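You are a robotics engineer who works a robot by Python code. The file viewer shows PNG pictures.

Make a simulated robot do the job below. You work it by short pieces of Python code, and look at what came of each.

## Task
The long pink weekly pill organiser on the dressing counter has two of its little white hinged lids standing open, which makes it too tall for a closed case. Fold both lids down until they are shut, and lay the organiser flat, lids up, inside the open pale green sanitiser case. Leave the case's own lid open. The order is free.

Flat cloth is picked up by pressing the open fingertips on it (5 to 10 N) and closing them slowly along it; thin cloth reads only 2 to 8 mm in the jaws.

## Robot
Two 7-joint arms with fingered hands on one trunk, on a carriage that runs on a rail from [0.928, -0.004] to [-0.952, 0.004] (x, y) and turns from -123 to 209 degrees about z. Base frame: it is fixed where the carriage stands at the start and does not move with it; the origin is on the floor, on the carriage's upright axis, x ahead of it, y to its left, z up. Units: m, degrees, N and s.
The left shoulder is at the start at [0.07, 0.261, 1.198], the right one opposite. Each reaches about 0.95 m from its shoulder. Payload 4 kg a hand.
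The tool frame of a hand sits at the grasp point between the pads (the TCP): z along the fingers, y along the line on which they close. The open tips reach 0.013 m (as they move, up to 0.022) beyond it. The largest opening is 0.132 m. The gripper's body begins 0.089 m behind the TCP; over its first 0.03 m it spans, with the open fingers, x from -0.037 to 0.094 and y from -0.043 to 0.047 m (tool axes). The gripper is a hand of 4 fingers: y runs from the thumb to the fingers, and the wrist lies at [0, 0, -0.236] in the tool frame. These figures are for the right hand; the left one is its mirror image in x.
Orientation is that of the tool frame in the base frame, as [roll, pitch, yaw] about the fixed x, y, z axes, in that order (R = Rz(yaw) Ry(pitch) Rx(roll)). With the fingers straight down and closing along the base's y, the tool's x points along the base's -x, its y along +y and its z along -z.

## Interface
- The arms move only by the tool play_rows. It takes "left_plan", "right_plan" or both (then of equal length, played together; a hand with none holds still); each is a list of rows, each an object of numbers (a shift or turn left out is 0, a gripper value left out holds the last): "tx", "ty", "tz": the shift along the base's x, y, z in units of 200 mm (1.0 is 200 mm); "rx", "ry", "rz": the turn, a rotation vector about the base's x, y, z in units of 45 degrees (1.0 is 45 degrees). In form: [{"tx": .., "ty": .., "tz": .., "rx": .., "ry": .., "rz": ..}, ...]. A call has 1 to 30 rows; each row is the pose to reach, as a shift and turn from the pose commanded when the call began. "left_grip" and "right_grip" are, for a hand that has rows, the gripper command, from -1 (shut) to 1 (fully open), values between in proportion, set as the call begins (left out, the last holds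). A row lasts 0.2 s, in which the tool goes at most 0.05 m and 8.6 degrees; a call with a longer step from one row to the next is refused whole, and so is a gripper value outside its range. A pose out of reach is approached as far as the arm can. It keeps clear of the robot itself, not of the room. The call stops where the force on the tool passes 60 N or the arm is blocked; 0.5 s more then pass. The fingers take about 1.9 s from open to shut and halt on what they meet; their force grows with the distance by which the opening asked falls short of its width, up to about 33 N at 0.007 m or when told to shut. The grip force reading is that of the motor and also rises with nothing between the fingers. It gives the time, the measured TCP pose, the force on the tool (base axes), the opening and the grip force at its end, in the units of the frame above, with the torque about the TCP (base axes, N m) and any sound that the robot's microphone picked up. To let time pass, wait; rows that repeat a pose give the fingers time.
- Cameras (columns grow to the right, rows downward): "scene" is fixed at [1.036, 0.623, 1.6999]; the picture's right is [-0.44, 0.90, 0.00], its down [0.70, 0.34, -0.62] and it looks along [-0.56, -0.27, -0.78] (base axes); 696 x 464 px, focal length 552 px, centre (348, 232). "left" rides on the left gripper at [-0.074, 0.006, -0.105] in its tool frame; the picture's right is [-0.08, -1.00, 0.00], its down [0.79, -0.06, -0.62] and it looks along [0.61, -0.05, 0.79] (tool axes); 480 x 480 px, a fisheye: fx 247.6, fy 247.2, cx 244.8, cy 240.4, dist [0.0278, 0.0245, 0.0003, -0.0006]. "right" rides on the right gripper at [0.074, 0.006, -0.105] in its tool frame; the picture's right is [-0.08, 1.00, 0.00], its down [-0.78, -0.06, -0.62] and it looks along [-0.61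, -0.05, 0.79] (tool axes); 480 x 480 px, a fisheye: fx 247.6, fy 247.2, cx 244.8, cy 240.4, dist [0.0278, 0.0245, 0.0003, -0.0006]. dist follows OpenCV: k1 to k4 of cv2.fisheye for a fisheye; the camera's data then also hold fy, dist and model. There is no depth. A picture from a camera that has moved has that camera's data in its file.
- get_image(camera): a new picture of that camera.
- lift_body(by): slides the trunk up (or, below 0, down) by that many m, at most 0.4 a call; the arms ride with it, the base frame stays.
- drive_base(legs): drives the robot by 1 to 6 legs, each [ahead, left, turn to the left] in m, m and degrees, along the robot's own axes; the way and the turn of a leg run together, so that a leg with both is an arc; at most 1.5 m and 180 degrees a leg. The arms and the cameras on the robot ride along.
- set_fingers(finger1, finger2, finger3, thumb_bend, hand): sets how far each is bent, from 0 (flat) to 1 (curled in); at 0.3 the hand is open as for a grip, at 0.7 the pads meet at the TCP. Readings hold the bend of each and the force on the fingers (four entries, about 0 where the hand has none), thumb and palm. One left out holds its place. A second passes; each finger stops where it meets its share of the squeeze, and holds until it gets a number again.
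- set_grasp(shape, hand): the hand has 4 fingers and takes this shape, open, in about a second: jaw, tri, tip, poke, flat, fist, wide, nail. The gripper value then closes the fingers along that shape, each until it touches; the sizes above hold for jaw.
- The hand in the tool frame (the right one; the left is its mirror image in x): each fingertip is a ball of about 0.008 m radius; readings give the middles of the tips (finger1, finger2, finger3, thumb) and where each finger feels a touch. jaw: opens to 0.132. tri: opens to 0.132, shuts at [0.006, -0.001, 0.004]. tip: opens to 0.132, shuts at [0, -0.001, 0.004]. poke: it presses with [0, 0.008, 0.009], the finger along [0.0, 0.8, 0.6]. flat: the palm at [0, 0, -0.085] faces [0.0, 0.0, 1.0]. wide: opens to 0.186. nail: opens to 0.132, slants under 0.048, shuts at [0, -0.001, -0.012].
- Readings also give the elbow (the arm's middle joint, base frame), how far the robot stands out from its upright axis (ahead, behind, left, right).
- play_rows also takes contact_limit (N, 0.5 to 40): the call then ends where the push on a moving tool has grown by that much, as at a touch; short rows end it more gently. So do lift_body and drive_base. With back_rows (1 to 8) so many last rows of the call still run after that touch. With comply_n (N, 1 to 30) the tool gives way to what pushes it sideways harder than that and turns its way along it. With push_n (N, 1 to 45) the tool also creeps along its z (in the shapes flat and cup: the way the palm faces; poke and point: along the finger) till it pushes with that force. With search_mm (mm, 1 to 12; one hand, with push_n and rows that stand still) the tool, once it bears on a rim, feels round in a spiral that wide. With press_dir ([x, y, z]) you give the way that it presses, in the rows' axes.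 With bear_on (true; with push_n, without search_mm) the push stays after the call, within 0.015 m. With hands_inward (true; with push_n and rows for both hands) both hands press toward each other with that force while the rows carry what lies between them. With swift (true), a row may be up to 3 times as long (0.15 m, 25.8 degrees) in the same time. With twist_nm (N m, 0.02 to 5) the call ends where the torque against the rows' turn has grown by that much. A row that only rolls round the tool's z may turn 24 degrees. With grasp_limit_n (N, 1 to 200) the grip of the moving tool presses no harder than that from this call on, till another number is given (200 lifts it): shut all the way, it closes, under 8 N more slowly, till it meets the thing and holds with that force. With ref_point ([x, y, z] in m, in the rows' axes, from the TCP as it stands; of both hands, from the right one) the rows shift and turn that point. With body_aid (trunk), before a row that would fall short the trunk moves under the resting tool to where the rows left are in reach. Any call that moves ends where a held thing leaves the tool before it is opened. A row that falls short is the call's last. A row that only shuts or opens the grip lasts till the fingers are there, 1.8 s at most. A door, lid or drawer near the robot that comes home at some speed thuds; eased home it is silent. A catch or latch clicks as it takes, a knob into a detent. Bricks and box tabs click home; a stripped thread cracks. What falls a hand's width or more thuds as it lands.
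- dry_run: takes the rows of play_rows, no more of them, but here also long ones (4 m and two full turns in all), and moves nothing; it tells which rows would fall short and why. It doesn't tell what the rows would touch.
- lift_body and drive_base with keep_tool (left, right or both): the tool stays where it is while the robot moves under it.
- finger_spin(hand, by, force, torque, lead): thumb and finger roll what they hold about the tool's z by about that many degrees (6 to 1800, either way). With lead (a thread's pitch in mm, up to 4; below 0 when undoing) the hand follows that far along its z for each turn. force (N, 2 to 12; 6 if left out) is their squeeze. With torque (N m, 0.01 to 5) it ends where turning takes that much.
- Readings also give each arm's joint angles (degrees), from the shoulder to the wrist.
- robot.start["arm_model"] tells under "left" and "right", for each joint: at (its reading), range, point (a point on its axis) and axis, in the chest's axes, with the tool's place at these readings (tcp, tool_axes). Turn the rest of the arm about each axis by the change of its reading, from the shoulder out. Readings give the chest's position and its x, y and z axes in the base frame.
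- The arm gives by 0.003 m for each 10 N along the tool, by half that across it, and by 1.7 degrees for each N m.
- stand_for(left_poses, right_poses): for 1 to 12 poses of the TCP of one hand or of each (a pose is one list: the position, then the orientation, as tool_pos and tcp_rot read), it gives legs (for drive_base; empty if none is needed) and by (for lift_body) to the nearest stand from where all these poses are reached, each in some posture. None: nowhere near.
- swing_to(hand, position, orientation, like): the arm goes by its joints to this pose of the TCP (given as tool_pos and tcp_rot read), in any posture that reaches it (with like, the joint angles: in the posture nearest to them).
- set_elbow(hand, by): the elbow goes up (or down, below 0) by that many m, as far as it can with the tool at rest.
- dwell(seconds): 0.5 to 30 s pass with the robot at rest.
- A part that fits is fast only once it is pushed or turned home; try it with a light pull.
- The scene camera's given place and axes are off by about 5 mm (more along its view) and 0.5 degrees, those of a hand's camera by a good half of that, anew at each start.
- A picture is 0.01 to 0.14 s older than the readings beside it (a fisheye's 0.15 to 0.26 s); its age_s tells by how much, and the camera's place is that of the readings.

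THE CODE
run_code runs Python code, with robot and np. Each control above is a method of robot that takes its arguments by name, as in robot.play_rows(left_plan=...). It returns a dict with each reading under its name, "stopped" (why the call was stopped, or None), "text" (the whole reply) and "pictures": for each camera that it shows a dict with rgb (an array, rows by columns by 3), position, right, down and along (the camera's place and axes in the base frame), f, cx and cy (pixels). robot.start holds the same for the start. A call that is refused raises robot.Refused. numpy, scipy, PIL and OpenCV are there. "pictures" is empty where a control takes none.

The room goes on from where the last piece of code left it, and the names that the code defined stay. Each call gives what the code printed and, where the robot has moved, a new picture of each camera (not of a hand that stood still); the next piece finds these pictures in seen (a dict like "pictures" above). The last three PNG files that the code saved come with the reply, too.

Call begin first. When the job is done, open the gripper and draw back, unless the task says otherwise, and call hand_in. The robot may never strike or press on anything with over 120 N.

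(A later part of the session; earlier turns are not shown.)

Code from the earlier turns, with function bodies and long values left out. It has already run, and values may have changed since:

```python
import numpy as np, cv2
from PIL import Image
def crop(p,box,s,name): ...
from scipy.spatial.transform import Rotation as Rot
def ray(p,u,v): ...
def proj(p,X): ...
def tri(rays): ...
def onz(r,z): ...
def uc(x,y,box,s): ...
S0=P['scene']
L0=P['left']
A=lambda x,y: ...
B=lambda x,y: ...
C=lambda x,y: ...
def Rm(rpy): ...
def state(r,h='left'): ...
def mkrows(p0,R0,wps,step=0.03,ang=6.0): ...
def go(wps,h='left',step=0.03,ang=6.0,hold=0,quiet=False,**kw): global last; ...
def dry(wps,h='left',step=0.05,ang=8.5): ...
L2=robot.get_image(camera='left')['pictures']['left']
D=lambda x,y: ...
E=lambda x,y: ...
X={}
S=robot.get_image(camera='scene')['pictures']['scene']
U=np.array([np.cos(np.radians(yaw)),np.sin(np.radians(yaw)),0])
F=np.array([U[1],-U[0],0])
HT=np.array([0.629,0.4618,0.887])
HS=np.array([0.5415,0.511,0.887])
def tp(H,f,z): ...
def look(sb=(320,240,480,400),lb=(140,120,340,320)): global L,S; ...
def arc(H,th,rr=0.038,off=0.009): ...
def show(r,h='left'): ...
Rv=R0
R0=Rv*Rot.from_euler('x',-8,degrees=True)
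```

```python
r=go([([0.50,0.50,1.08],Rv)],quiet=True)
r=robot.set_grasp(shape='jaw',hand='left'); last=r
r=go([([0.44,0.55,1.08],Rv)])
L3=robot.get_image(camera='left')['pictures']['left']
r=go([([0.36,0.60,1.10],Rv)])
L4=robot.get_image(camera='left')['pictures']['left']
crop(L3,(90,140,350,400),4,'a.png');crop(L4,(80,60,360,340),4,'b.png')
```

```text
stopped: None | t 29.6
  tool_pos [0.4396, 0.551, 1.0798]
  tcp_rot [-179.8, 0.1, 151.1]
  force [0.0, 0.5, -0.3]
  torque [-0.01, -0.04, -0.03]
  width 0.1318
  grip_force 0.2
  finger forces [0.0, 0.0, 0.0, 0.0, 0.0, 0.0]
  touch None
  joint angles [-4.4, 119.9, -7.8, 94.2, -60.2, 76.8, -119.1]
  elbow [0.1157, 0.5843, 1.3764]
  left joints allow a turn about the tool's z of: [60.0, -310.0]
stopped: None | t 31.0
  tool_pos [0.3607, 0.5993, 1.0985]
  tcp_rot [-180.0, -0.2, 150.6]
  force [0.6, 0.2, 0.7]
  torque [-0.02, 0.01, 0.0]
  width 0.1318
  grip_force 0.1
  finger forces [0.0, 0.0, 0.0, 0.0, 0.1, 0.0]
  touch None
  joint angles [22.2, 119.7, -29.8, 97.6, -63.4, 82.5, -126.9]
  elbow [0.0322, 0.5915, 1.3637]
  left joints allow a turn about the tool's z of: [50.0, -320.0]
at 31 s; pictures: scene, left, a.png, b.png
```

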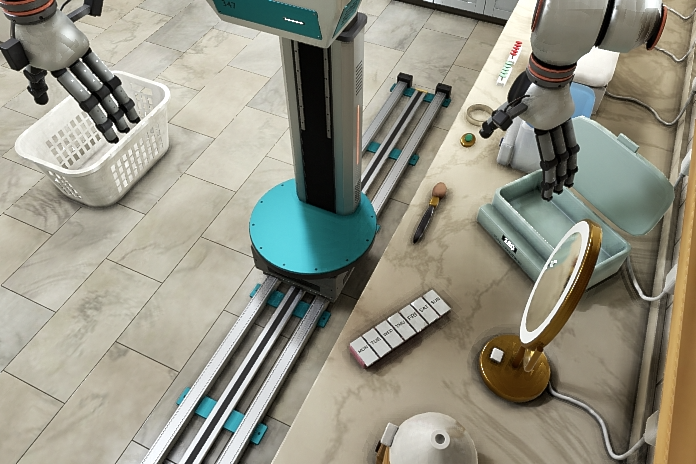

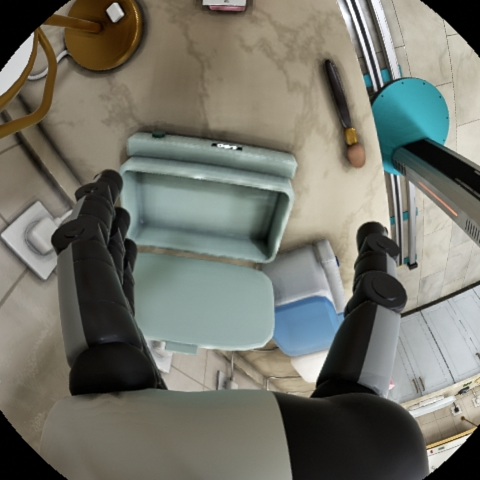

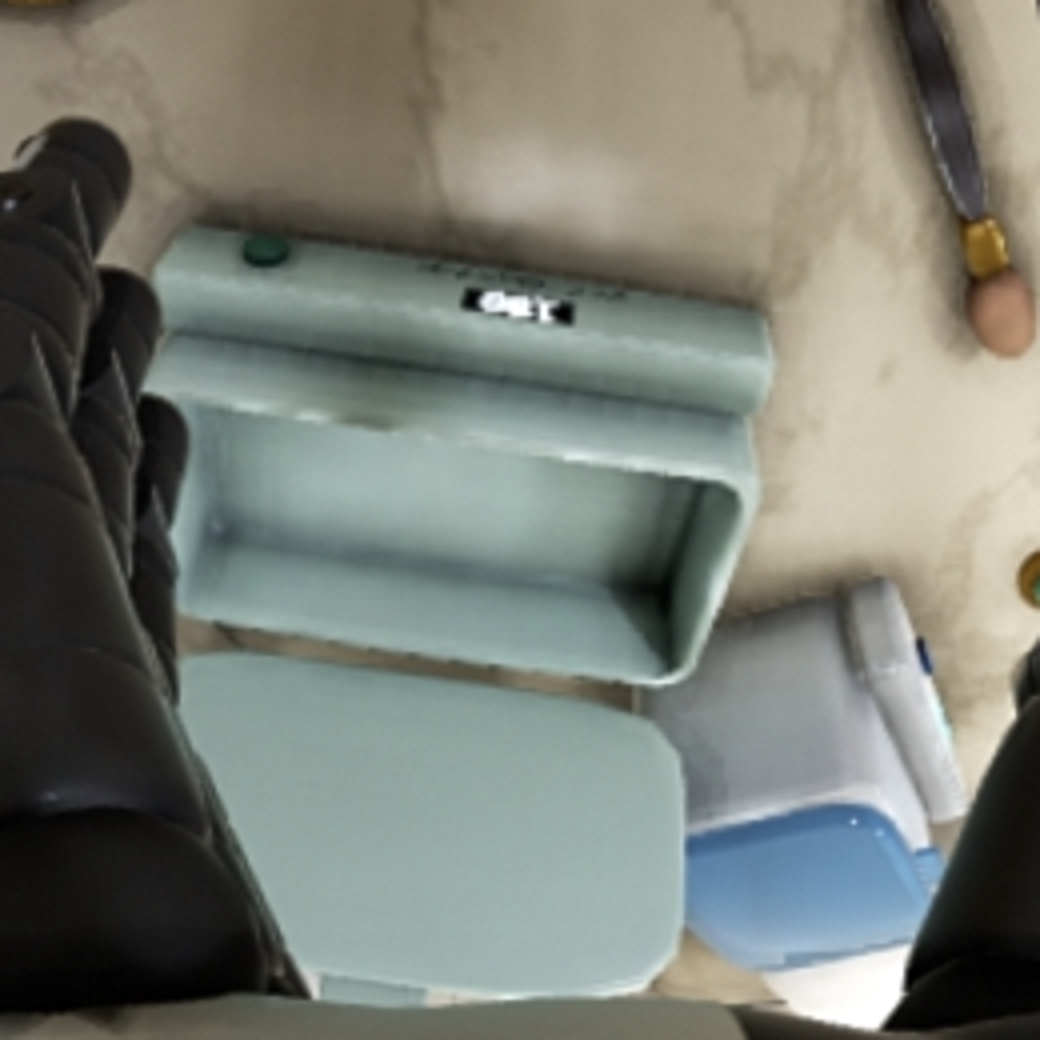

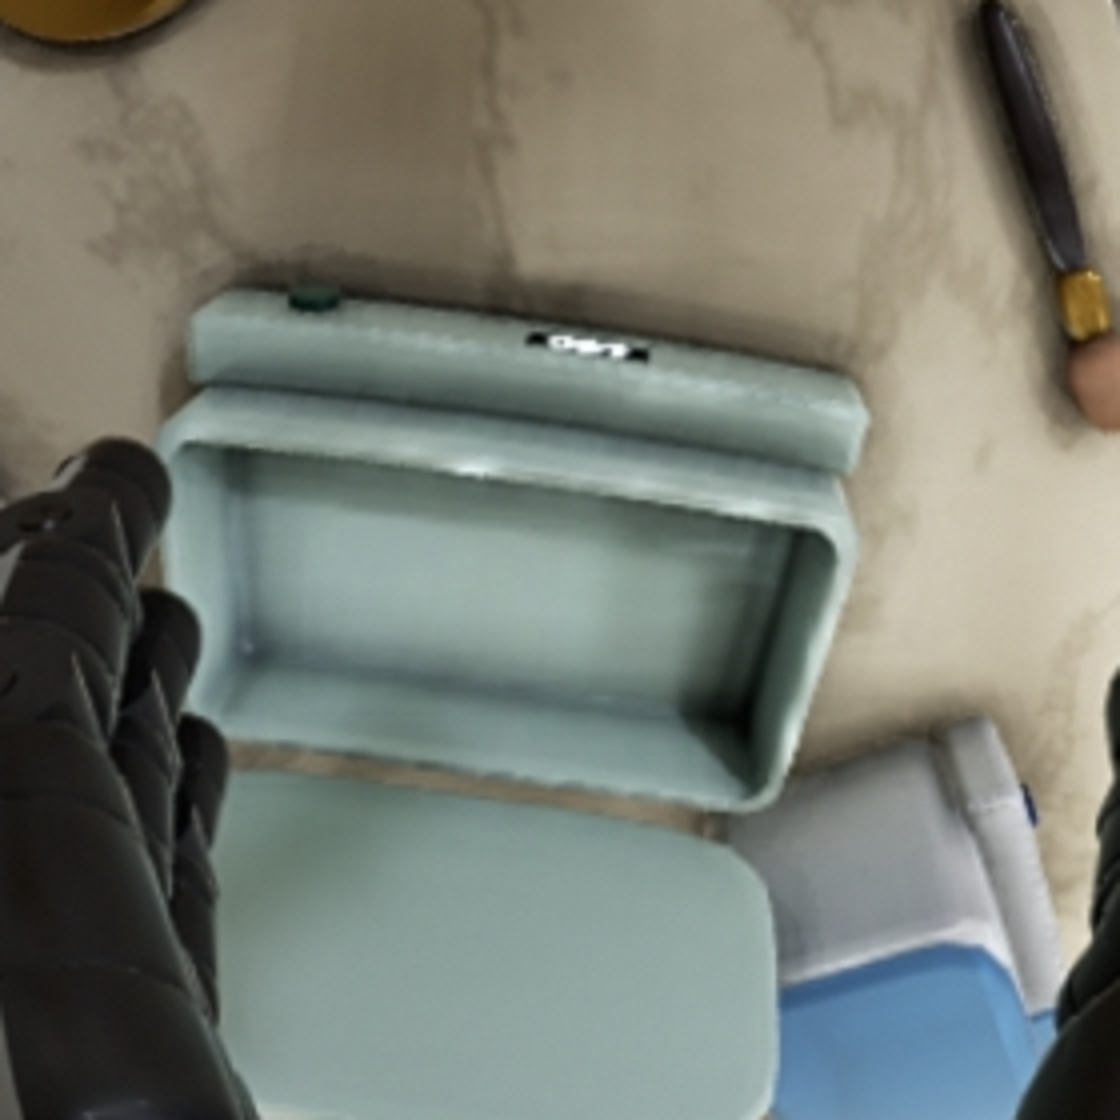

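```python
G=lambda x,y: ray(L3,*uc(x,y,(90,140),4))
Hh=lambda x,y: ray(L4,*uc(x,y,(80,60),4))
pts={
'rim in FL':[B(203,405),C(675,650),G(738,490),Hh(832,538)],
'rim in BL':[B(372,335),C(568,768),G(676,675),Hh(757,797)],
'rim in FR':[C(322,420),Hh(180,447)],
'floor BL':[B(352,392),C(566,724),G(664,602),Hh(745,722)],
'floor BR':[B(640,665),G(205,545),Hh(240,665)],
'disp':[B(237,617),C(590,477),G(518,306),Hh(588,346)],
'button':[C(445,362),G(266,250),Hh(314,298)],
'lid tab L':[B(688,175),G(425,990),ray(L4,197,346)],
'lid top L corner':[B(497,110),C(518,955),G(682,945),ray(L4,273,336)],
'lid low L':[B(410,275),C(545,815),G(680,765),Hh(768,890)],
'brush end':[ray(S0,415,242),C(914,393),Hh(990,3)],
}
for n,rs in pts.items():
    X[n],e=tri(rs); print(n,X[n],np.round(e,4))
for z in (0.93,0.94,0.95):
    print(z,[onz(Hh(*p),z) for p in [(832,538),(757,797),(180,447),(500,478),(500,765)]], onz(B(706,628),z))
```

```text
rim in FL [0.2888 0.5759 0.9487] [0.0018 0.0006 0.0012 0.0022]
rim in BL [0.2029 0.6344 0.9459] [0.0021 0.0017 0.0024 0.0027]
rim in FR [0.3986 0.7442 0.9381] [0.0003 0.0003]
floor BL [0.2087 0.6365 0.9117] [0.0024 0.005  0.0027 0.0011]
floor BR [0.32   0.7904 0.9179] [0.0041 0.001  0.0038]
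disp [0.358  0.6243 0.9   ] [0.0032 0.001  0.0013 0.0017]
button [0.4126 0.6984 0.8921] [0.0012 0.0015 0.0007]
lid tab L [0.2052 0.7316 1.0703] [0.0095 0.0037 0.0058]
lid top L corner [0.1561 0.6513 1.0437] [0.0061 0.0041 0.0014 0.0032]
lid low L [0.1967 0.6388 0.9824] [0.0022 0.0058 0.0046 0.0037]
brush end [0.4061 0.4623 0.8659] [0.0027 0.0015 0.0015]
0.93 [array([0.2782, 0.5789, 0.93  ]), array([0.1863, 0.6408, 0.93  ]), array([0.3978, 0.7492, 0.93  ]), array([0.34 , 0.663, 0.93 ]), array([0.241 , 0.7209, 0.93  ])] [0.3027 0.8078 0.93  ]
0.94 [array([0.2837, 0.5785, 0.94  ]), array([0.1952, 0.6381, 0.94  ]), array([0.3989, 0.7426, 0.94  ]), array([0.3432, 0.6595, 0.94  ]), array([0.2478, 0.7153, 0.94  ])] [0.3122 0.8054 0.94  ]
0.95 [array([0.2892, 0.578 , 0.95  ]), array([0.204 , 0.6355, 0.95  ]), array([0.4001, 0.736 , 0.95  ]), array([0.3465, 0.6561, 0.95  ]), array([0.2547, 0.7097, 0.95  ])] [0.3218 0.803  0.95  ]
at 31 s; pictures: none, as the robot has not moved
```

```python
Cc=np.array([0.301,0.689,0.945]); ay=55.0
Aa=np.array([np.cos(np.radians(ay)),np.sin(np.radians(ay)),0]); Nn=np.array([Aa[1],-Aa[0],0])
Rp=Rm([180,0,ay+180])
w=[([0.33,0.64,1.14],None),([0.32,0.68,1.14],Rp)]
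dry(w+[([0.301,0.689,0.925],Rp)])
r=go(w)
L5=robot.get_image(camera='left')['pictures']['left']
crop(L5,(120,0,380,280),4,'a.png')
```

```text
every row is in reach
left fingertips at the last pose, as now bent (base frame): [[0.253, 0.75, 0.921], [0.24, 0.731, 0.921], [0.227, 0.713, 0.921], [0.363, 0.645, 0.922]]
stopped: None | t 35.2
  tool_pos [0.3226, 0.6722, 1.1475]
  tcp_rot [179.5, 0.2, -125.1]
  force [0.5, 0.7, -0.9]
  torque [-0.03, -0.04, -0.03]
  width 0.1318
  grip_force 0.1
  finger forces [0.0, 0.0, 0.1, 0.0, 0.0, 0.0]
  touch None
  joint angles [17.6, 133.2, -43.1, 87.5, -47.3, 77.1, -65.9]
  elbow [0.0217, 0.5497, 1.4358]
  left joints allow a turn about the tool's z of: [120.0, -250.0]
at 35 s; pictures: scene, right, left, a.png
```

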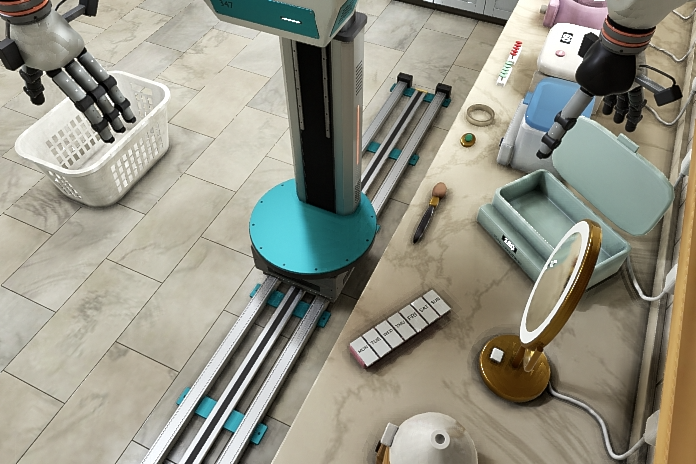

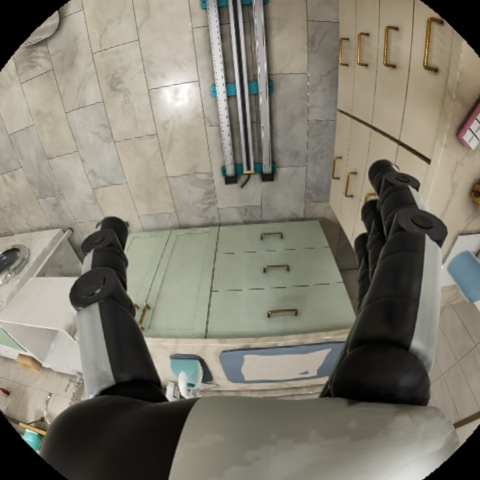

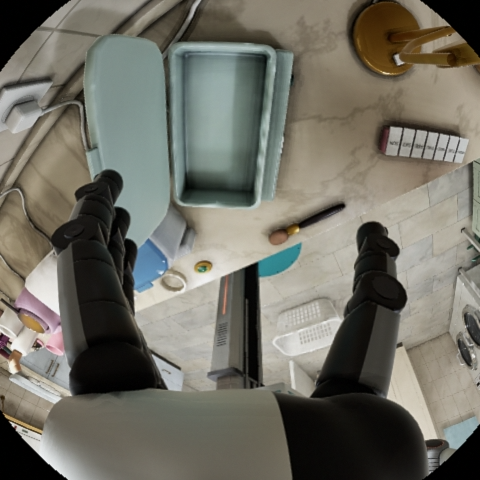

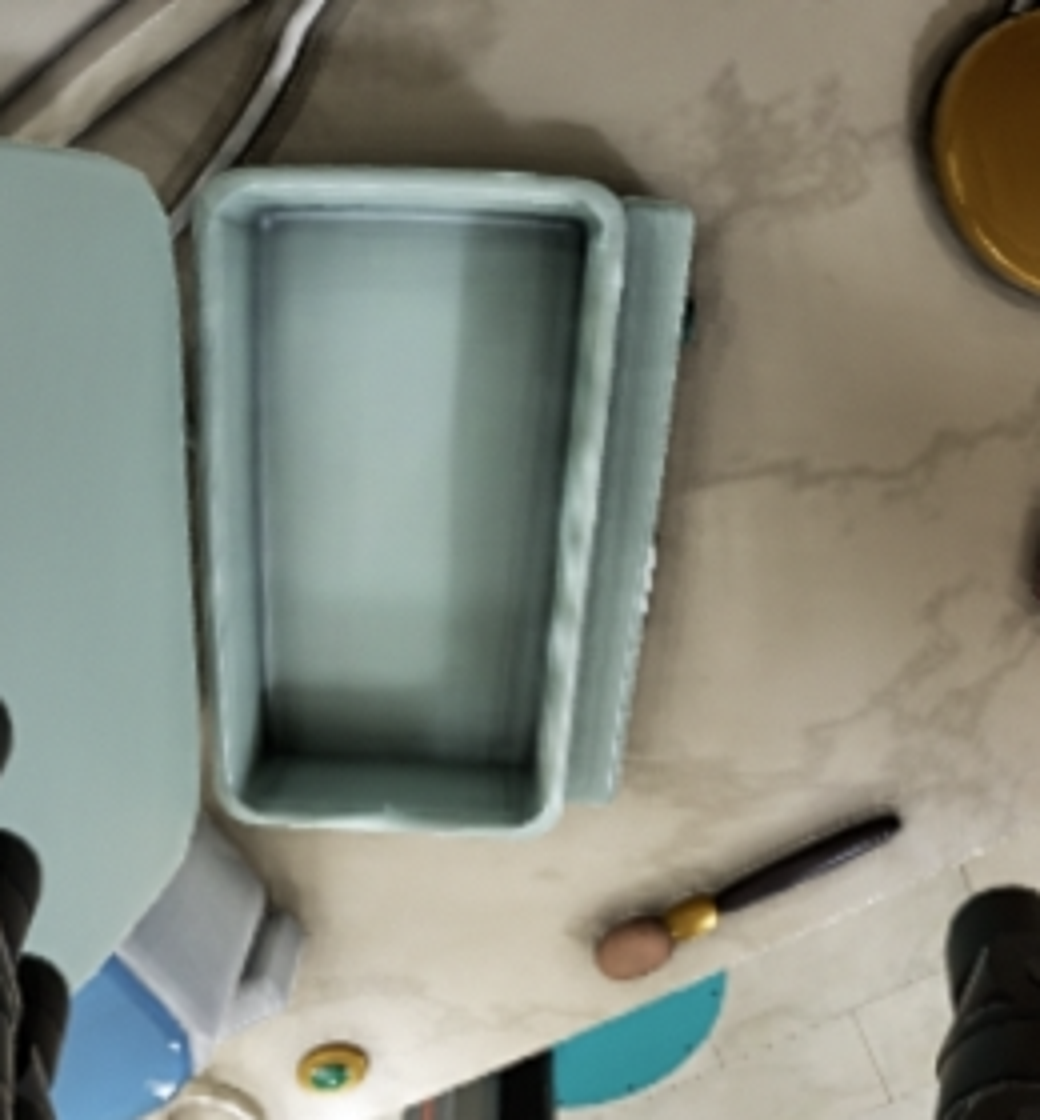

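```python
print(r['text'])
r=robot.dwell(seconds=0.5); last=r; show(r); print(r['chest position'],r['chest axes'])
L5=robot.get_image(camera='left')['pictures']['left']; print(L5['position'])
def projN(p,X):
    d=X-p['position']; c=np.stack([d@p['right'],d@p['down'],d@p['along']],-1)
    if p.get('model')=='fisheye':
        rr=np.hypot(c[...,0],c[...,1]); t=np.arctan2(rr,c[...,2]); k=p['dist']
        td=t*(1+k[0]*t**2+k[1]*t**4+k[2]*t**6+k[3]*t**8)
        return p['cx']+p['f']*td*c[...,0]/rr,p['cy']+p['fy']*td*c[...,1]/rr
    return p['cx']+p['f']*c[...,0]/c[...,2],p['cy']+p['f']*c[...,1]/c[...,2]
def rect(p,C0,ax,ny,z,ha=0.14,hn=0.09,s=3000,grid=True):
    a=np.arange(-ha,ha,1/s); n=np.arange(-hn,hn,1/s)
    aa,nn=np.meshgrid(a,n)
    Xw=np.array([C0[0],C0[1],z])+aa[...,None]*ax+nn[...,None]*ny
    u,v=projN(p,Xw)
    im=cv2.remap(p['rgb'],u.astype(np.float32),v.astype(np.float32),cv2.INTER_CUBIC)
    if grid:
        for t in np.arange(-0.2,0.201,0.02):
            x=int(round((t+ha)*s)); y=int(round((t+hn)*s))
            for tt in np.arange(-0.2,0.201,0.02):
                cv2.circle(im,(x,int(round((tt+hn)*s))),2,(255,0,0) if abs(t)>1e-6 and abs(tt)>1e-6 else (0,0,255),-1)
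    return im
z=0.945
Image.fromarray(np.vstack([np.hstack([rect(L5,Cc,Aa,Nn,z),rect(L4,Cc,Aa,Nn,z)]),np.hstack([rect(L0,Cc,Aa,Nn,z),rect(S0,Cc,Aa,Nn,z)])])).save('a.png')
```

```text
t: 35.2
left_tool_pos: [0.3226, 0.6722, 1.1475]
left_tcp_rot: [179.5, 0.2, -125.1]
left_force: [0.5, 0.7, -0.9]
left_torque: [-0.03, -0.04, -0.03]
left_width: 0.1318
left_grip_force: 0.1
left_shape: jaw
left_bend: [0.3, 0.3, 0.3, 0.28]
left_finger forces: [0.0, 0.0, 0.1, 0.0, 0.0, 0.0]
left_fingertips: [[-0.023, 0.074, 0.0051], [0.0002, 0.0736, 0.0049], [0.0232, 0.0737, 0.0051], [-0.0005, -0.076, 0.0034]]
left_joint angles: [17.6, 133.2, -43.1, 87.5, -47.3, 77.1, -65.9]
left_elbow: [0.0217, 0.5497, 1.4358]
right_tool_pos: [0.633, 0.0049, 1.1908]
right_tcp_rot: [179.6, -0.1, -179.9]
right_force: [0.0, -0.2, 0.3]
right_torque: [0.03, -0.01, -0.02]
right_width: 0.1317
right_grip_force: 0.0
right_shape: jaw
right_bend: [0.3, 0.3, 0.3, 0.3]
right_finger forces: [0.1, 0.0, 0.1, 0.0, 0.1, 0.1]
right_fingertips: [[0.0231, 0.0742, 0.005], [0.0, 0.0737, 0.0049], [-0.0226, 0.0735, 0.0045], [0.0001, -0.0747, 0.0039]]
right_joint angles: [101.8, -0.2, -67.5, 65.2, 91.8, -115.2, -21.8]
right_elbow: [0.4308, -0.233, 1.2854]
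left joints allow a turn about the tool's z of: [120.0, -250.0]
the left forearm leant on something, up to 30 N
trunk travel left (down, up): [-0.675, 0.265]
robot x, y, heading: [0.0015, 0.0016, -0.1]
stands out: [1.138, 1.163, 0.776, 0.334]
chest position: [0.0016, -0.0078, 1.1969]
chest axes: [[1.0, -0.0001, -0.0016], [0.0001, 1.0, 0.0064], [0.0016, -0.0064, 1.0]]
stopped: None | t 35.7
  tool_pos [0.3226, 0.6721, 1.1476]
  tcp_rot [179.6, 0.2, -125.2]
  force [-0.4, 0.4, -0.6]
  torque [-0.01, 0.03, -0.01]
  width 0.1318
  grip_force 0.0
  finger forces [0.1, 0.0, 0.0, 0.0, 0.0, 0.0]
  touch None
  joint angles [17.6, 133.2, -43.0, 87.5, -47.3, 77.2, -65.9]
  elbow [0.02, 0.5473, 1.433]
[0.0015, -0.0078, 1.197] [[1.0, -0.0001, -0.0016], [0.0001, 1.0, 0.0064], [0.0016, -0.0064, 1.0]]
[0.362  0.7354 1.2532]
at 36 s; pictures: scene, a.png
```

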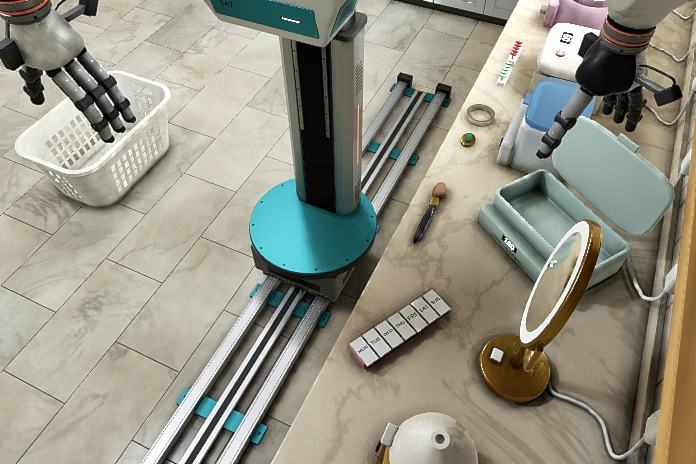

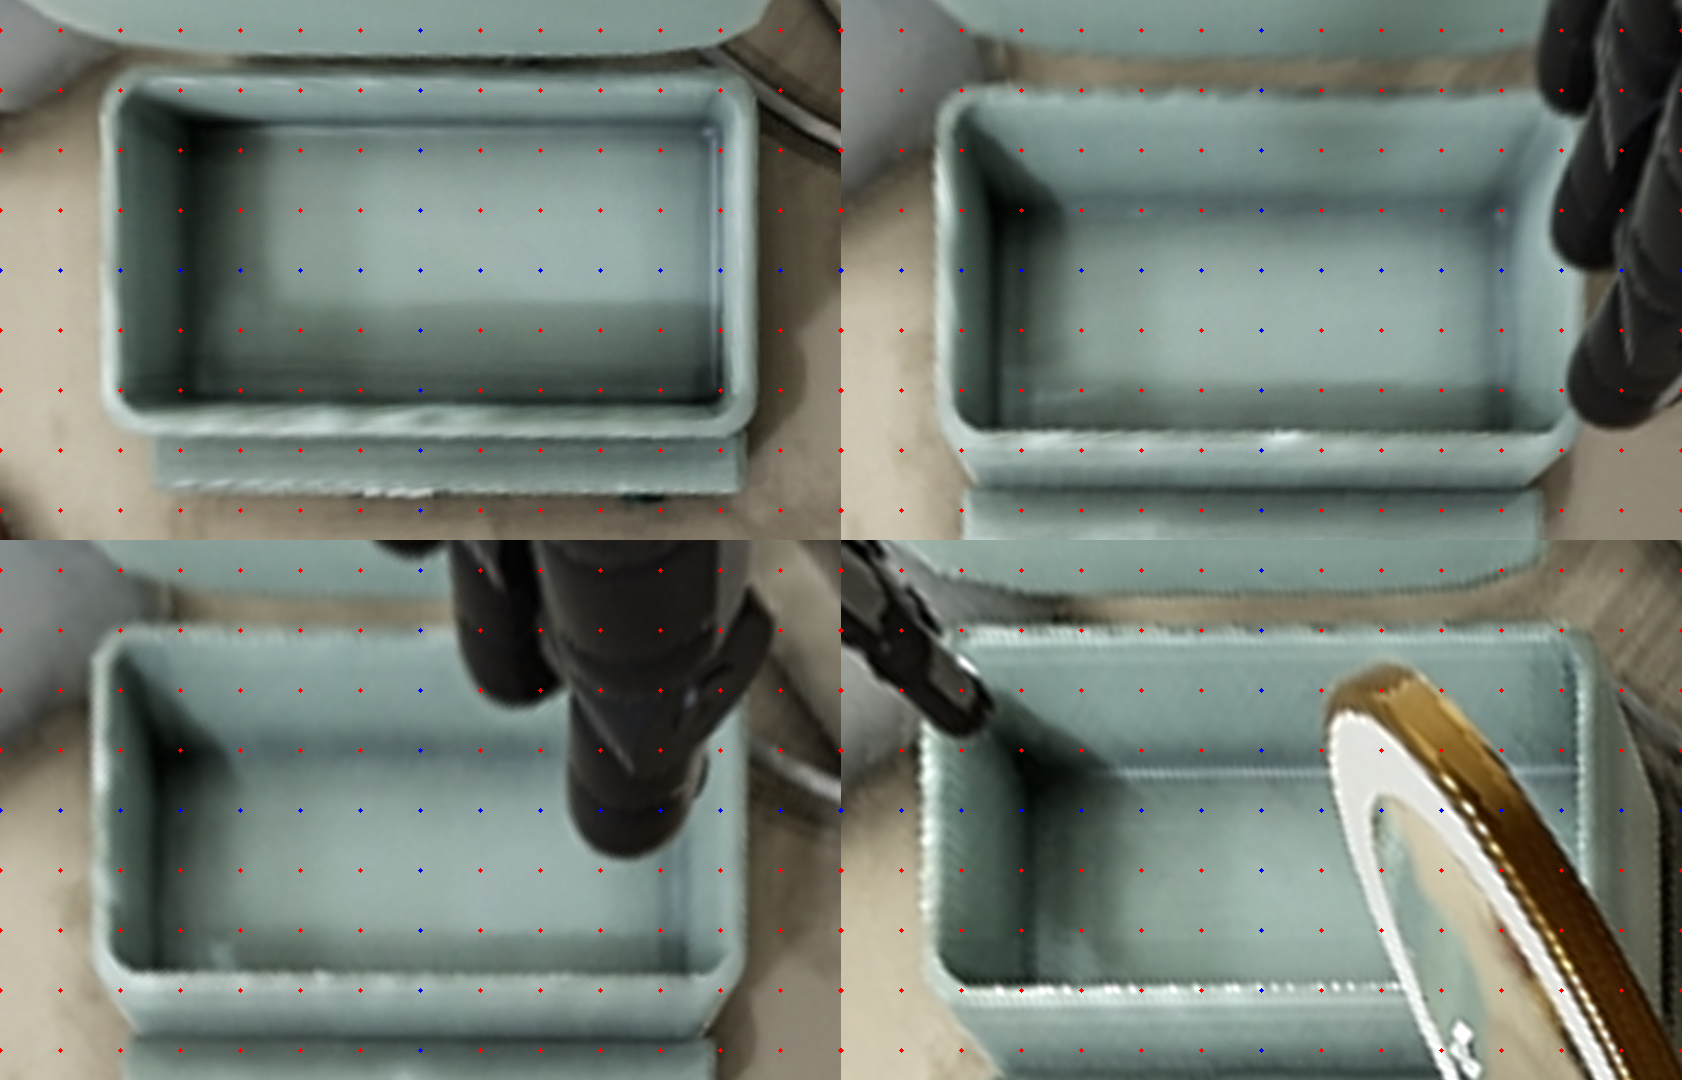

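```python
def show(r,h='left'):
    print('stopped:',r['stopped'],'| t',r.get('t'))
    for k in ('tool_pos','tcp_rot','force','torque','width','grip_force','finger forces','touch','joint angles','elbow'):
        print(' ',k,r.get(h+'_'+k))
    for l in r['text'].split('\n'):
        if not l.startswith(('left_','right_','t:','trunk travel','robot x','chest axes')): print('  >',l)
r=robot.play_rows(left_plan=[dict(tx=0.025,ty=-0.1),dict(tx=0.05,ty=-0.2),dict(tx=0.1,ty=-0.35),dict(tx=0.15,ty=-0.5)]); last=r; show(r)
r=robot.dwell(seconds=0.5); last=r; show(r)
```

```text
stopped: None | t 37.0
  tool_pos [0.3482, 0.5796, 1.1417]
  tcp_rot [179.9, -0.1, -125.1]
  force [1.5, 0.5, 0.5]
  torque [-0.02, 0.04, 0.0]
  width 0.1318
  grip_force 0.2
  finger forces [0.0, 0.0, 0.1, 0.0, 0.1, 0.0]
  touch None
  joint angles [17.6, 132.5, -31.9, 100.4, -51.0, 77.0, -47.9]
  elbow [0.0264, 0.5462, 1.434]
  > left joints allow a turn about the tool's z of: [140.0, -230.0]
  > the left forearm leant on something, up to 25 N
  > stands out: [1.138, 1.163, 0.688, 0.327]
  > chest position: [0.0002, 0.0008, 1.1971]
stopped: None | t 37.5
  tool_pos [0.3483, 0.5799, 1.1416]
  tcp_rot [179.9, -0.1, -125.1]
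  force [0.6, -0.2, 0.5]
  torque [0.0, -0.01, -0.03]
  width 0.1318
  grip_force 0.2
  finger forces [0.0, 0.1, 0.1, 0.0, 0.0, 0.0]
  touch None
  joint angles [17.6, 132.5, -31.9, 100.4, -51.0, 77.1, -48.0]
  elbow [0.0225, 0.5464, 1.4328]
  > stands out: [1.138, 1.163, 0.688, 0.327]
  > chest position: [0.0003, 0.0009, 1.1971]
at 38 s; pictures: scene, right, left
```

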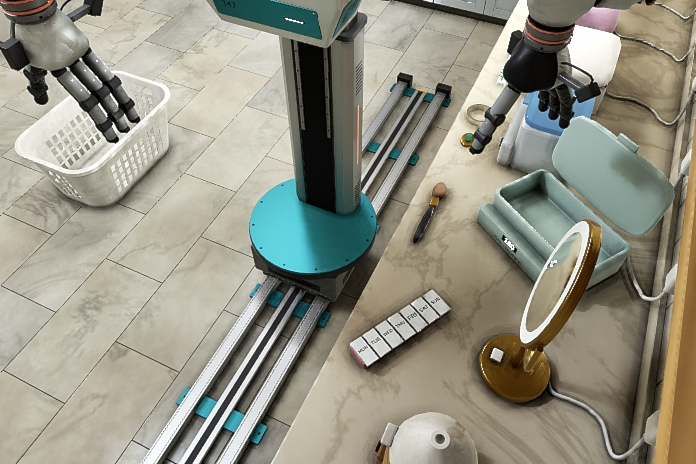

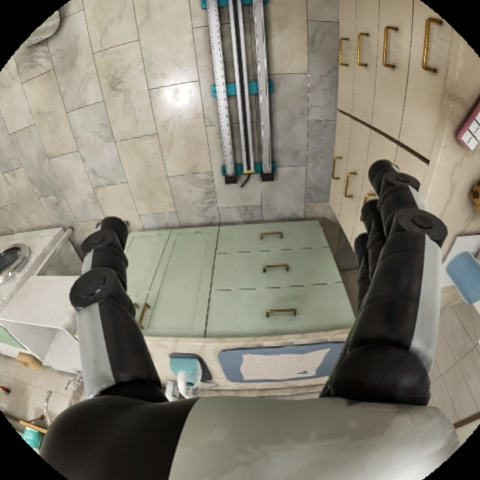

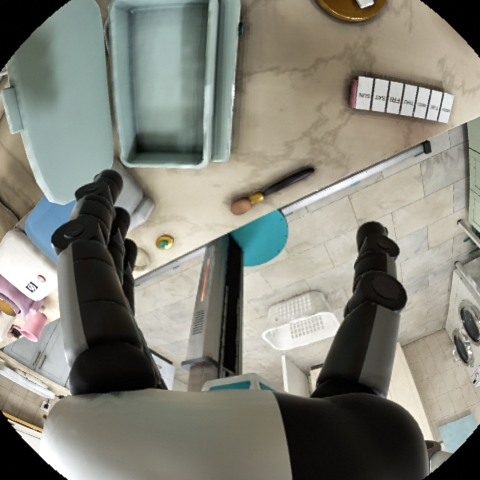

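```python
def Rxz(x,z):
    z=np.array(z,float);z/=np.linalg.norm(z);x=np.array(x,float);x-=z*(x@z);x/=np.linalg.norm(x)
    return Rot.from_matrix(np.stack([x,np.cross(z,x),z],1))
opts={'a':([0.66,0.12,1.25],Rxz([0.17,-0.47,-0.87],[-0.3,0.8,-0.5])),
'b':([0.72,0.15,1.3],Rxz([0.95,-0.3,0],[0.3,0.95,0])),
'c':([0.66,0.15,1.3],Rxz([0,0,-1],[0.0,0.87,-0.5])),}
for k,(p,R) in opts.items():
    print(k,R.as_euler('xyz',degrees=True),R.apply([-0.61,-0.05,0.79])); dry([(p,R)],h='right')
```

```text
a [179.429   59.6619 -70.1056] [-0.2974  0.9456  0.1272]
every row is in reach
right fingertips at the last pose, as now bent (base frame): [[0.593, 0.088, 1.228], [0.589, 0.098, 1.248], [0.585, 0.109, 1.268], [0.729, 0.15, 1.247]]
b [-90.       0.     -17.5256] [-0.3438  0.937   0.05  ]
every row is in reach
right fingertips at the last pose, as now bent (base frame): [[0.743, 0.148, 1.226], [0.721, 0.155, 1.226], [0.699, 0.162, 1.226], [0.721, 0.154, 1.375]]
c [180.      60.1135 -90.    ] [0.05   0.9889 0.1352]
every row is in reach
right fingertips at the last pose, as now bent (base frame): [[0.585, 0.143, 1.277], [0.585, 0.155, 1.297], [0.585, 0.166, 1.317], [0.734, 0.154, 1.298]]
at 38 s; pictures: scene
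```

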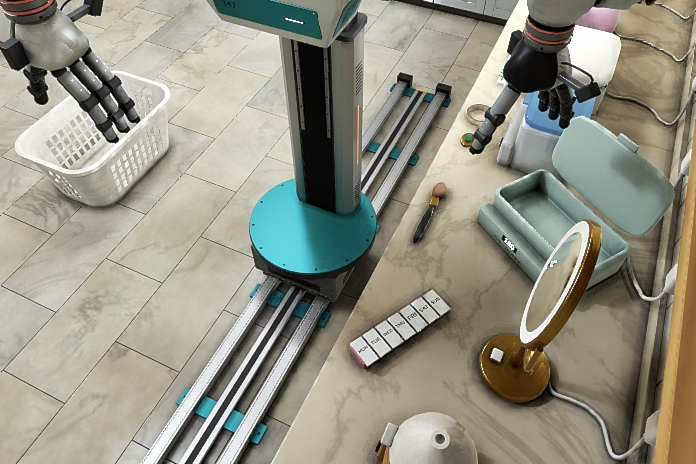

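```python
r=go([opts['b']],h='right')
R1=robot.get_image(camera='right')['pictures']['right']
im=Image.fromarray(R1['rgb']).resize((1200,1200),Image.BICUBIC); im.save('a.png'); print(R1['right'],R1['down'])
```

```text
stopped: None | t 43.5
  tool_pos [0.719, 0.1492, 1.2993]
  tcp_rot [-89.9, -0.1, -17.3]
  force [-0.9, 0.3, -0.4]
  torque [0.0, 0.0, 0.0]
  width 0.1317
  grip_force 0.1
  finger forces [0.0, 0.0, 0.0, 0.0, 0.0, 0.0]
  touch None
  joint angles [98.7, 16.1, -97.9, 74.3, 20.5, 15.5, -101.5]
  elbow [0.4323, -0.3348, 1.2487]
  > right joints allow a turn about the tool's z of: [310.0, -120.0]
  > stands out: [1.138, 1.163, 0.689, 0.409]
  > chest position: [-0.0001, -0.0001, 1.1961]
[-0.0716  0.0231 -0.9971] [-0.9333 -0.3543  0.0588]
at 44 s; pictures: scene, right, a.png
```

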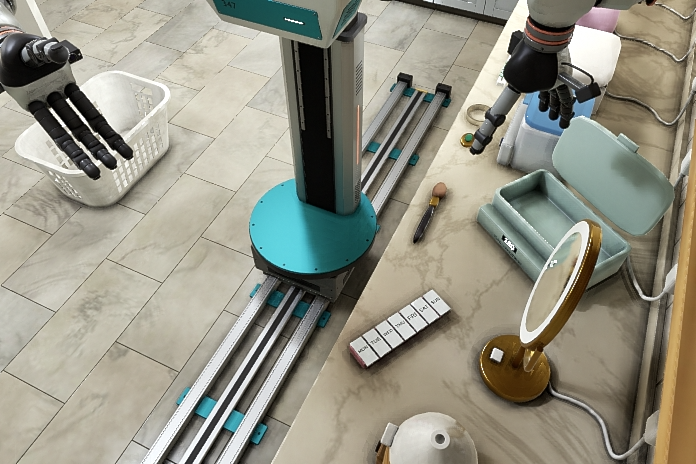

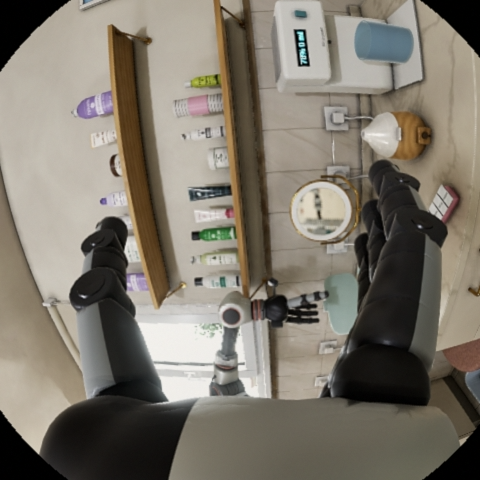

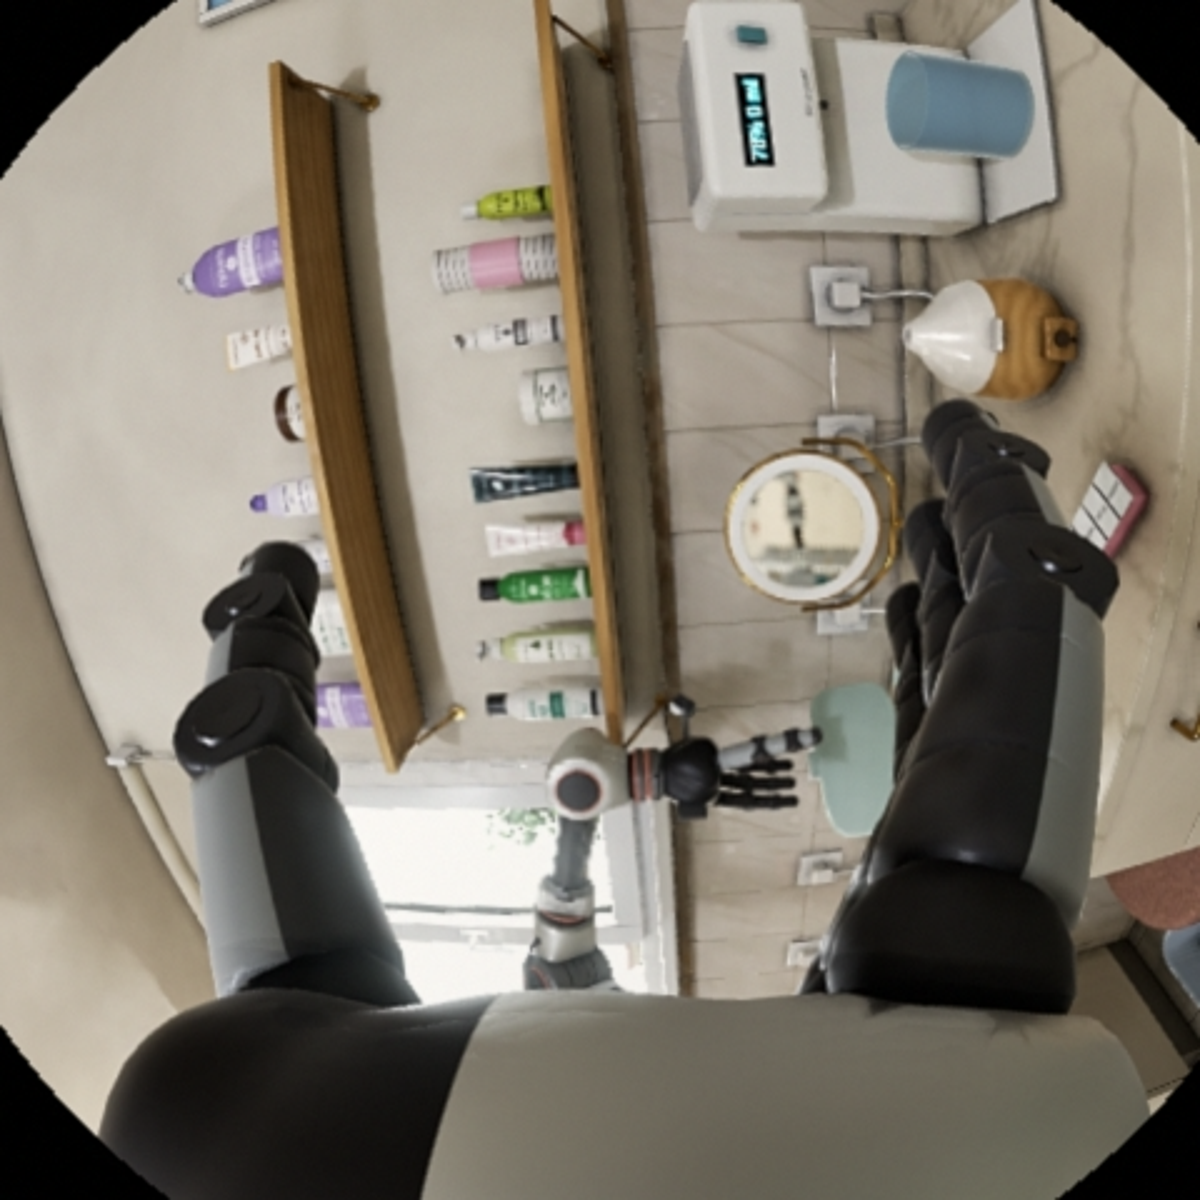

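```python
K=lambda x,y: ray(R1,*uc(x,y,(0,0),2.5))
def ony(r,y):
    o,d=r; return o+d*(y-o[1])/d[1]
crop(R1,(170,230,370,380),6,'a.png')
crop(S0,(600,0,696,464),2,'b.png')
for y in (0.75,0.77,0.79):
    print(y,[ony(K(*p),y) for p in [(535,0),(570,350),(605,730),(620,730),(585,350)]])
    print('  scene',[ony(ray(S0,*p),y) for p in [(694,130),(672,300),(656,460)]])
print('bracket',ony(K(665,702),0.89),ony(K(605,62),0.89), ony(K(627,745),0.79))
print('mirror',[ony(K(*p),0.70) for p in [(727,525),(805,445),(805,610),(900,525)]])
print('lid', [ony(K(*p),0.72) for p in [(810,750),(820,690),(850,835)]])
```

```text
0.75 [array([1.2375, 0.75  , 1.366 ]), array([0.7976, 0.75  , 1.3562]), array([0.3012, 0.75  , 1.3539]), array([0.3001, 0.75  , 1.3333]), array([0.7961, 0.75  , 1.3392])]
  scene [array([0.5049, 0.75  , 1.332 ]), array([0.7269, 0.75  , 1.3356]), array([0.8613, 0.75  , 1.3453])]
0.77 [array([1.2507, 0.77  , 1.368 ]), array([0.7986, 0.77  , 1.3579]), array([0.2885, 0.77  , 1.3555]), array([0.2873, 0.77  , 1.3344]), array([0.7971, 0.77  , 1.3405])]
  scene [array([0.4212, 0.77  , 1.274 ]), array([0.6782, 0.77  , 1.2783]), array([0.8338, 0.77  , 1.2894])]
0.79 [array([1.2638, 0.79  , 1.37  ]), array([0.7996, 0.79  , 1.3597]), array([0.2758, 0.79  , 1.3572]), array([0.2746, 0.79  , 1.3355]), array([0.798 , 0.79  , 1.3417])]
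  scene [array([0.3376, 0.79  , 1.2161]), array([0.6296, 0.79  , 1.2209]), array([0.8063, 0.79  , 1.2336])]
bracket [0.2595 0.89   1.2654] [1.2162 0.89   1.2912] [0.2476 0.79   1.3269]
mirror [array([0.592 , 0.7   , 1.1926]), array([0.6793, 0.7   , 1.1023]), array([0.483 , 0.7   , 1.0985]), array([0.5832, 0.7   , 0.9828])]
lid [array([0.2649, 0.72  , 1.0723]), array([0.3598, 0.72  , 1.0659]), array([0.0943, 0.72  , 0.9915])]
at 44 s; pictures: a.png, b.png
```

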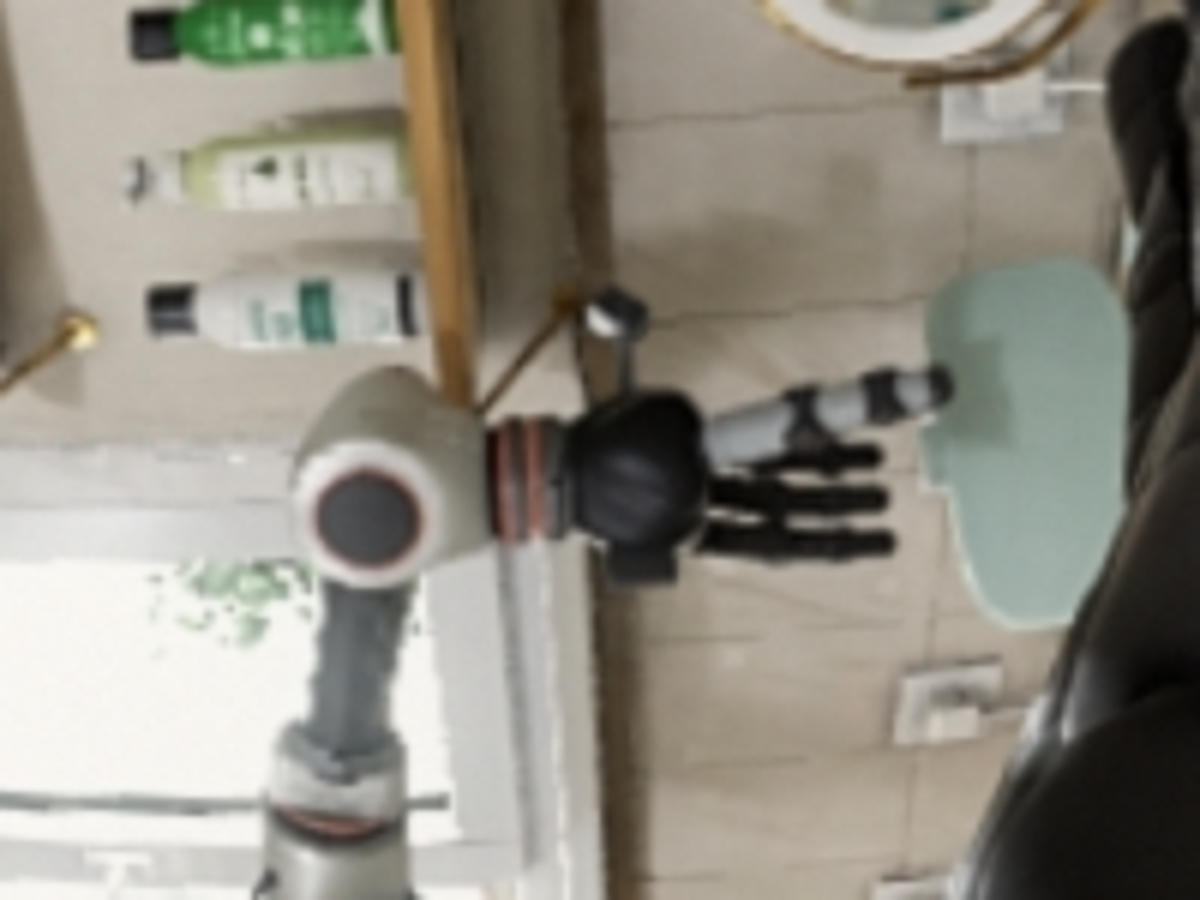

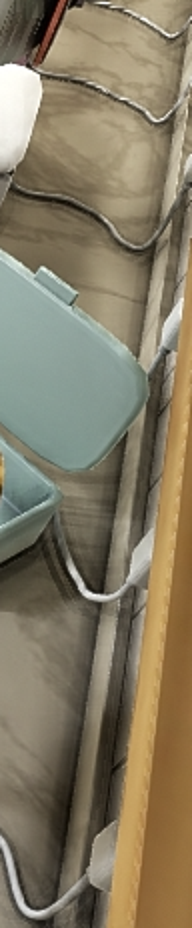

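```python
Oc=HT+2*0.0253*U+0.0215*F; print(Oc)
r=go([([0.40,0.50,1.10],None),([0.50,0.47,1.05],Rv)])
r=go([([Oc[0],Oc[1],0.98],Rv)])
for g in (0.4,0.1,-0.1,-0.35,0.15):
    r=robot.play_rows(left_plan=[{}]*4,left_grip=g); last=r
    print(g,r['left_width'],r['left_fingertips'],r['left_bend'])
    if g==-0.35:
        Lg=robot.get_image(camera='left')['pictures']['left']; Image.fromarray(Lg['rgb']).resize((960,960)).save('b.png')
        Rg=robot.get_image(camera='right')['pictures']['right']; crop(Rg,(280,130,480,330),5,'c.png')
L=robot.get_image(camera='left')['pictures']['left']
Image.fromarray(np.vstack([rect(L,Oc,U,F,0.886,0.12,0.06,4000),rect(L2,Oc,U,F,0.886,0.12,0.06,4000)])).save('a.png')
```

```text
[0.5954 0.5053 0.887 ]
stopped: None | t 47.8
  tool_pos [0.4997, 0.4687, 1.0492]
  tcp_rot [-179.8, -0.2, 150.6]
  force [-1.9, -0.2, 0.4]
  torque [-0.01, -0.02, -0.02]
  width 0.1318
  grip_force 0.0
  finger forces [0.1, 0.1, 0.1, 0.0, 0.0, 0.1]
  touch None
  joint angles [-26.1, 125.2, 10.8, 94.2, -58.4, 70.9, -109.2]
  elbow [0.1956, 0.5615, 1.381]
  > left joints allow a turn about the tool's z of: [70.0, -300.0]
  > stands out: [1.138, 1.163, 0.638, 0.409]
  > chest position: [0.0005, -0.0001, 1.1962]
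stopped: None | t 49.3
  tool_pos [0.596, 0.5054, 0.9816]
  tcp_rot [179.8, 0.0, 150.6]
  force [0.1, 0.5, -0.2]
  torque [0.0, 0.01, -0.04]
  width 0.1318
  grip_force 0.1
  finger forces [0.1, 0.0, 0.0, 0.0, 0.0, 0.0]
  touch None
  joint angles [-50.4, 131.6, 18.5, 71.6, -50.3, 65.2, -121.5]
  elbow [0.2862, 0.5327, 1.3351]
  > left joints allow a turn about the tool's z of: [50.0, -310.0]
  > stands out: [1.138, 1.163, 0.629, 0.409]
  > chest position: [0.0006, -0.0001, 1.1962]
0.4 0.0906 [[-0.0226, 0.0535, 0.0061], [-0.0003, 0.054, 0.0054], [0.0228, 0.0541, 0.006], [-0.0002, -0.0546, 0.0042]] [0.42, 0.42, 0.42, 0.43]
0.1 0.0718 [[-0.0235, 0.0439, 0.0056], [-0.0001, 0.044, 0.0049], [0.0225, 0.0448, 0.0055], [0.0005, -0.046, 0.0046]] [0.48, 0.48, 0.48, 0.48]
-0.1 0.0593 [[-0.0236, 0.0381, 0.0048], [0.0004, 0.0367, 0.0049], [0.0231, 0.0379, 0.0055], [0.0002, -0.039, 0.0034]] [0.52, 0.52, 0.52, 0.52]
-0.35 0.0431 [[-0.0227, 0.0289, 0.0053], [-0.0005, 0.0297, 0.0051], [0.0225, 0.0286, 0.004], [-0.0001, -0.0316, 0.0035]] [0.57, 0.57, 0.57, 0.57]
0.15 0.0744 [[-0.024, 0.0459, 0.0054], [-0.0006, 0.0462, 0.0057], [0.0231, 0.0459, 0.0053], [0.0005, -0.0472, 0.0022]] [0.47, 0.47, 0.47, 0.48]
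at 58 s; pictures: scene, left, b.png, c.png, a.png
```

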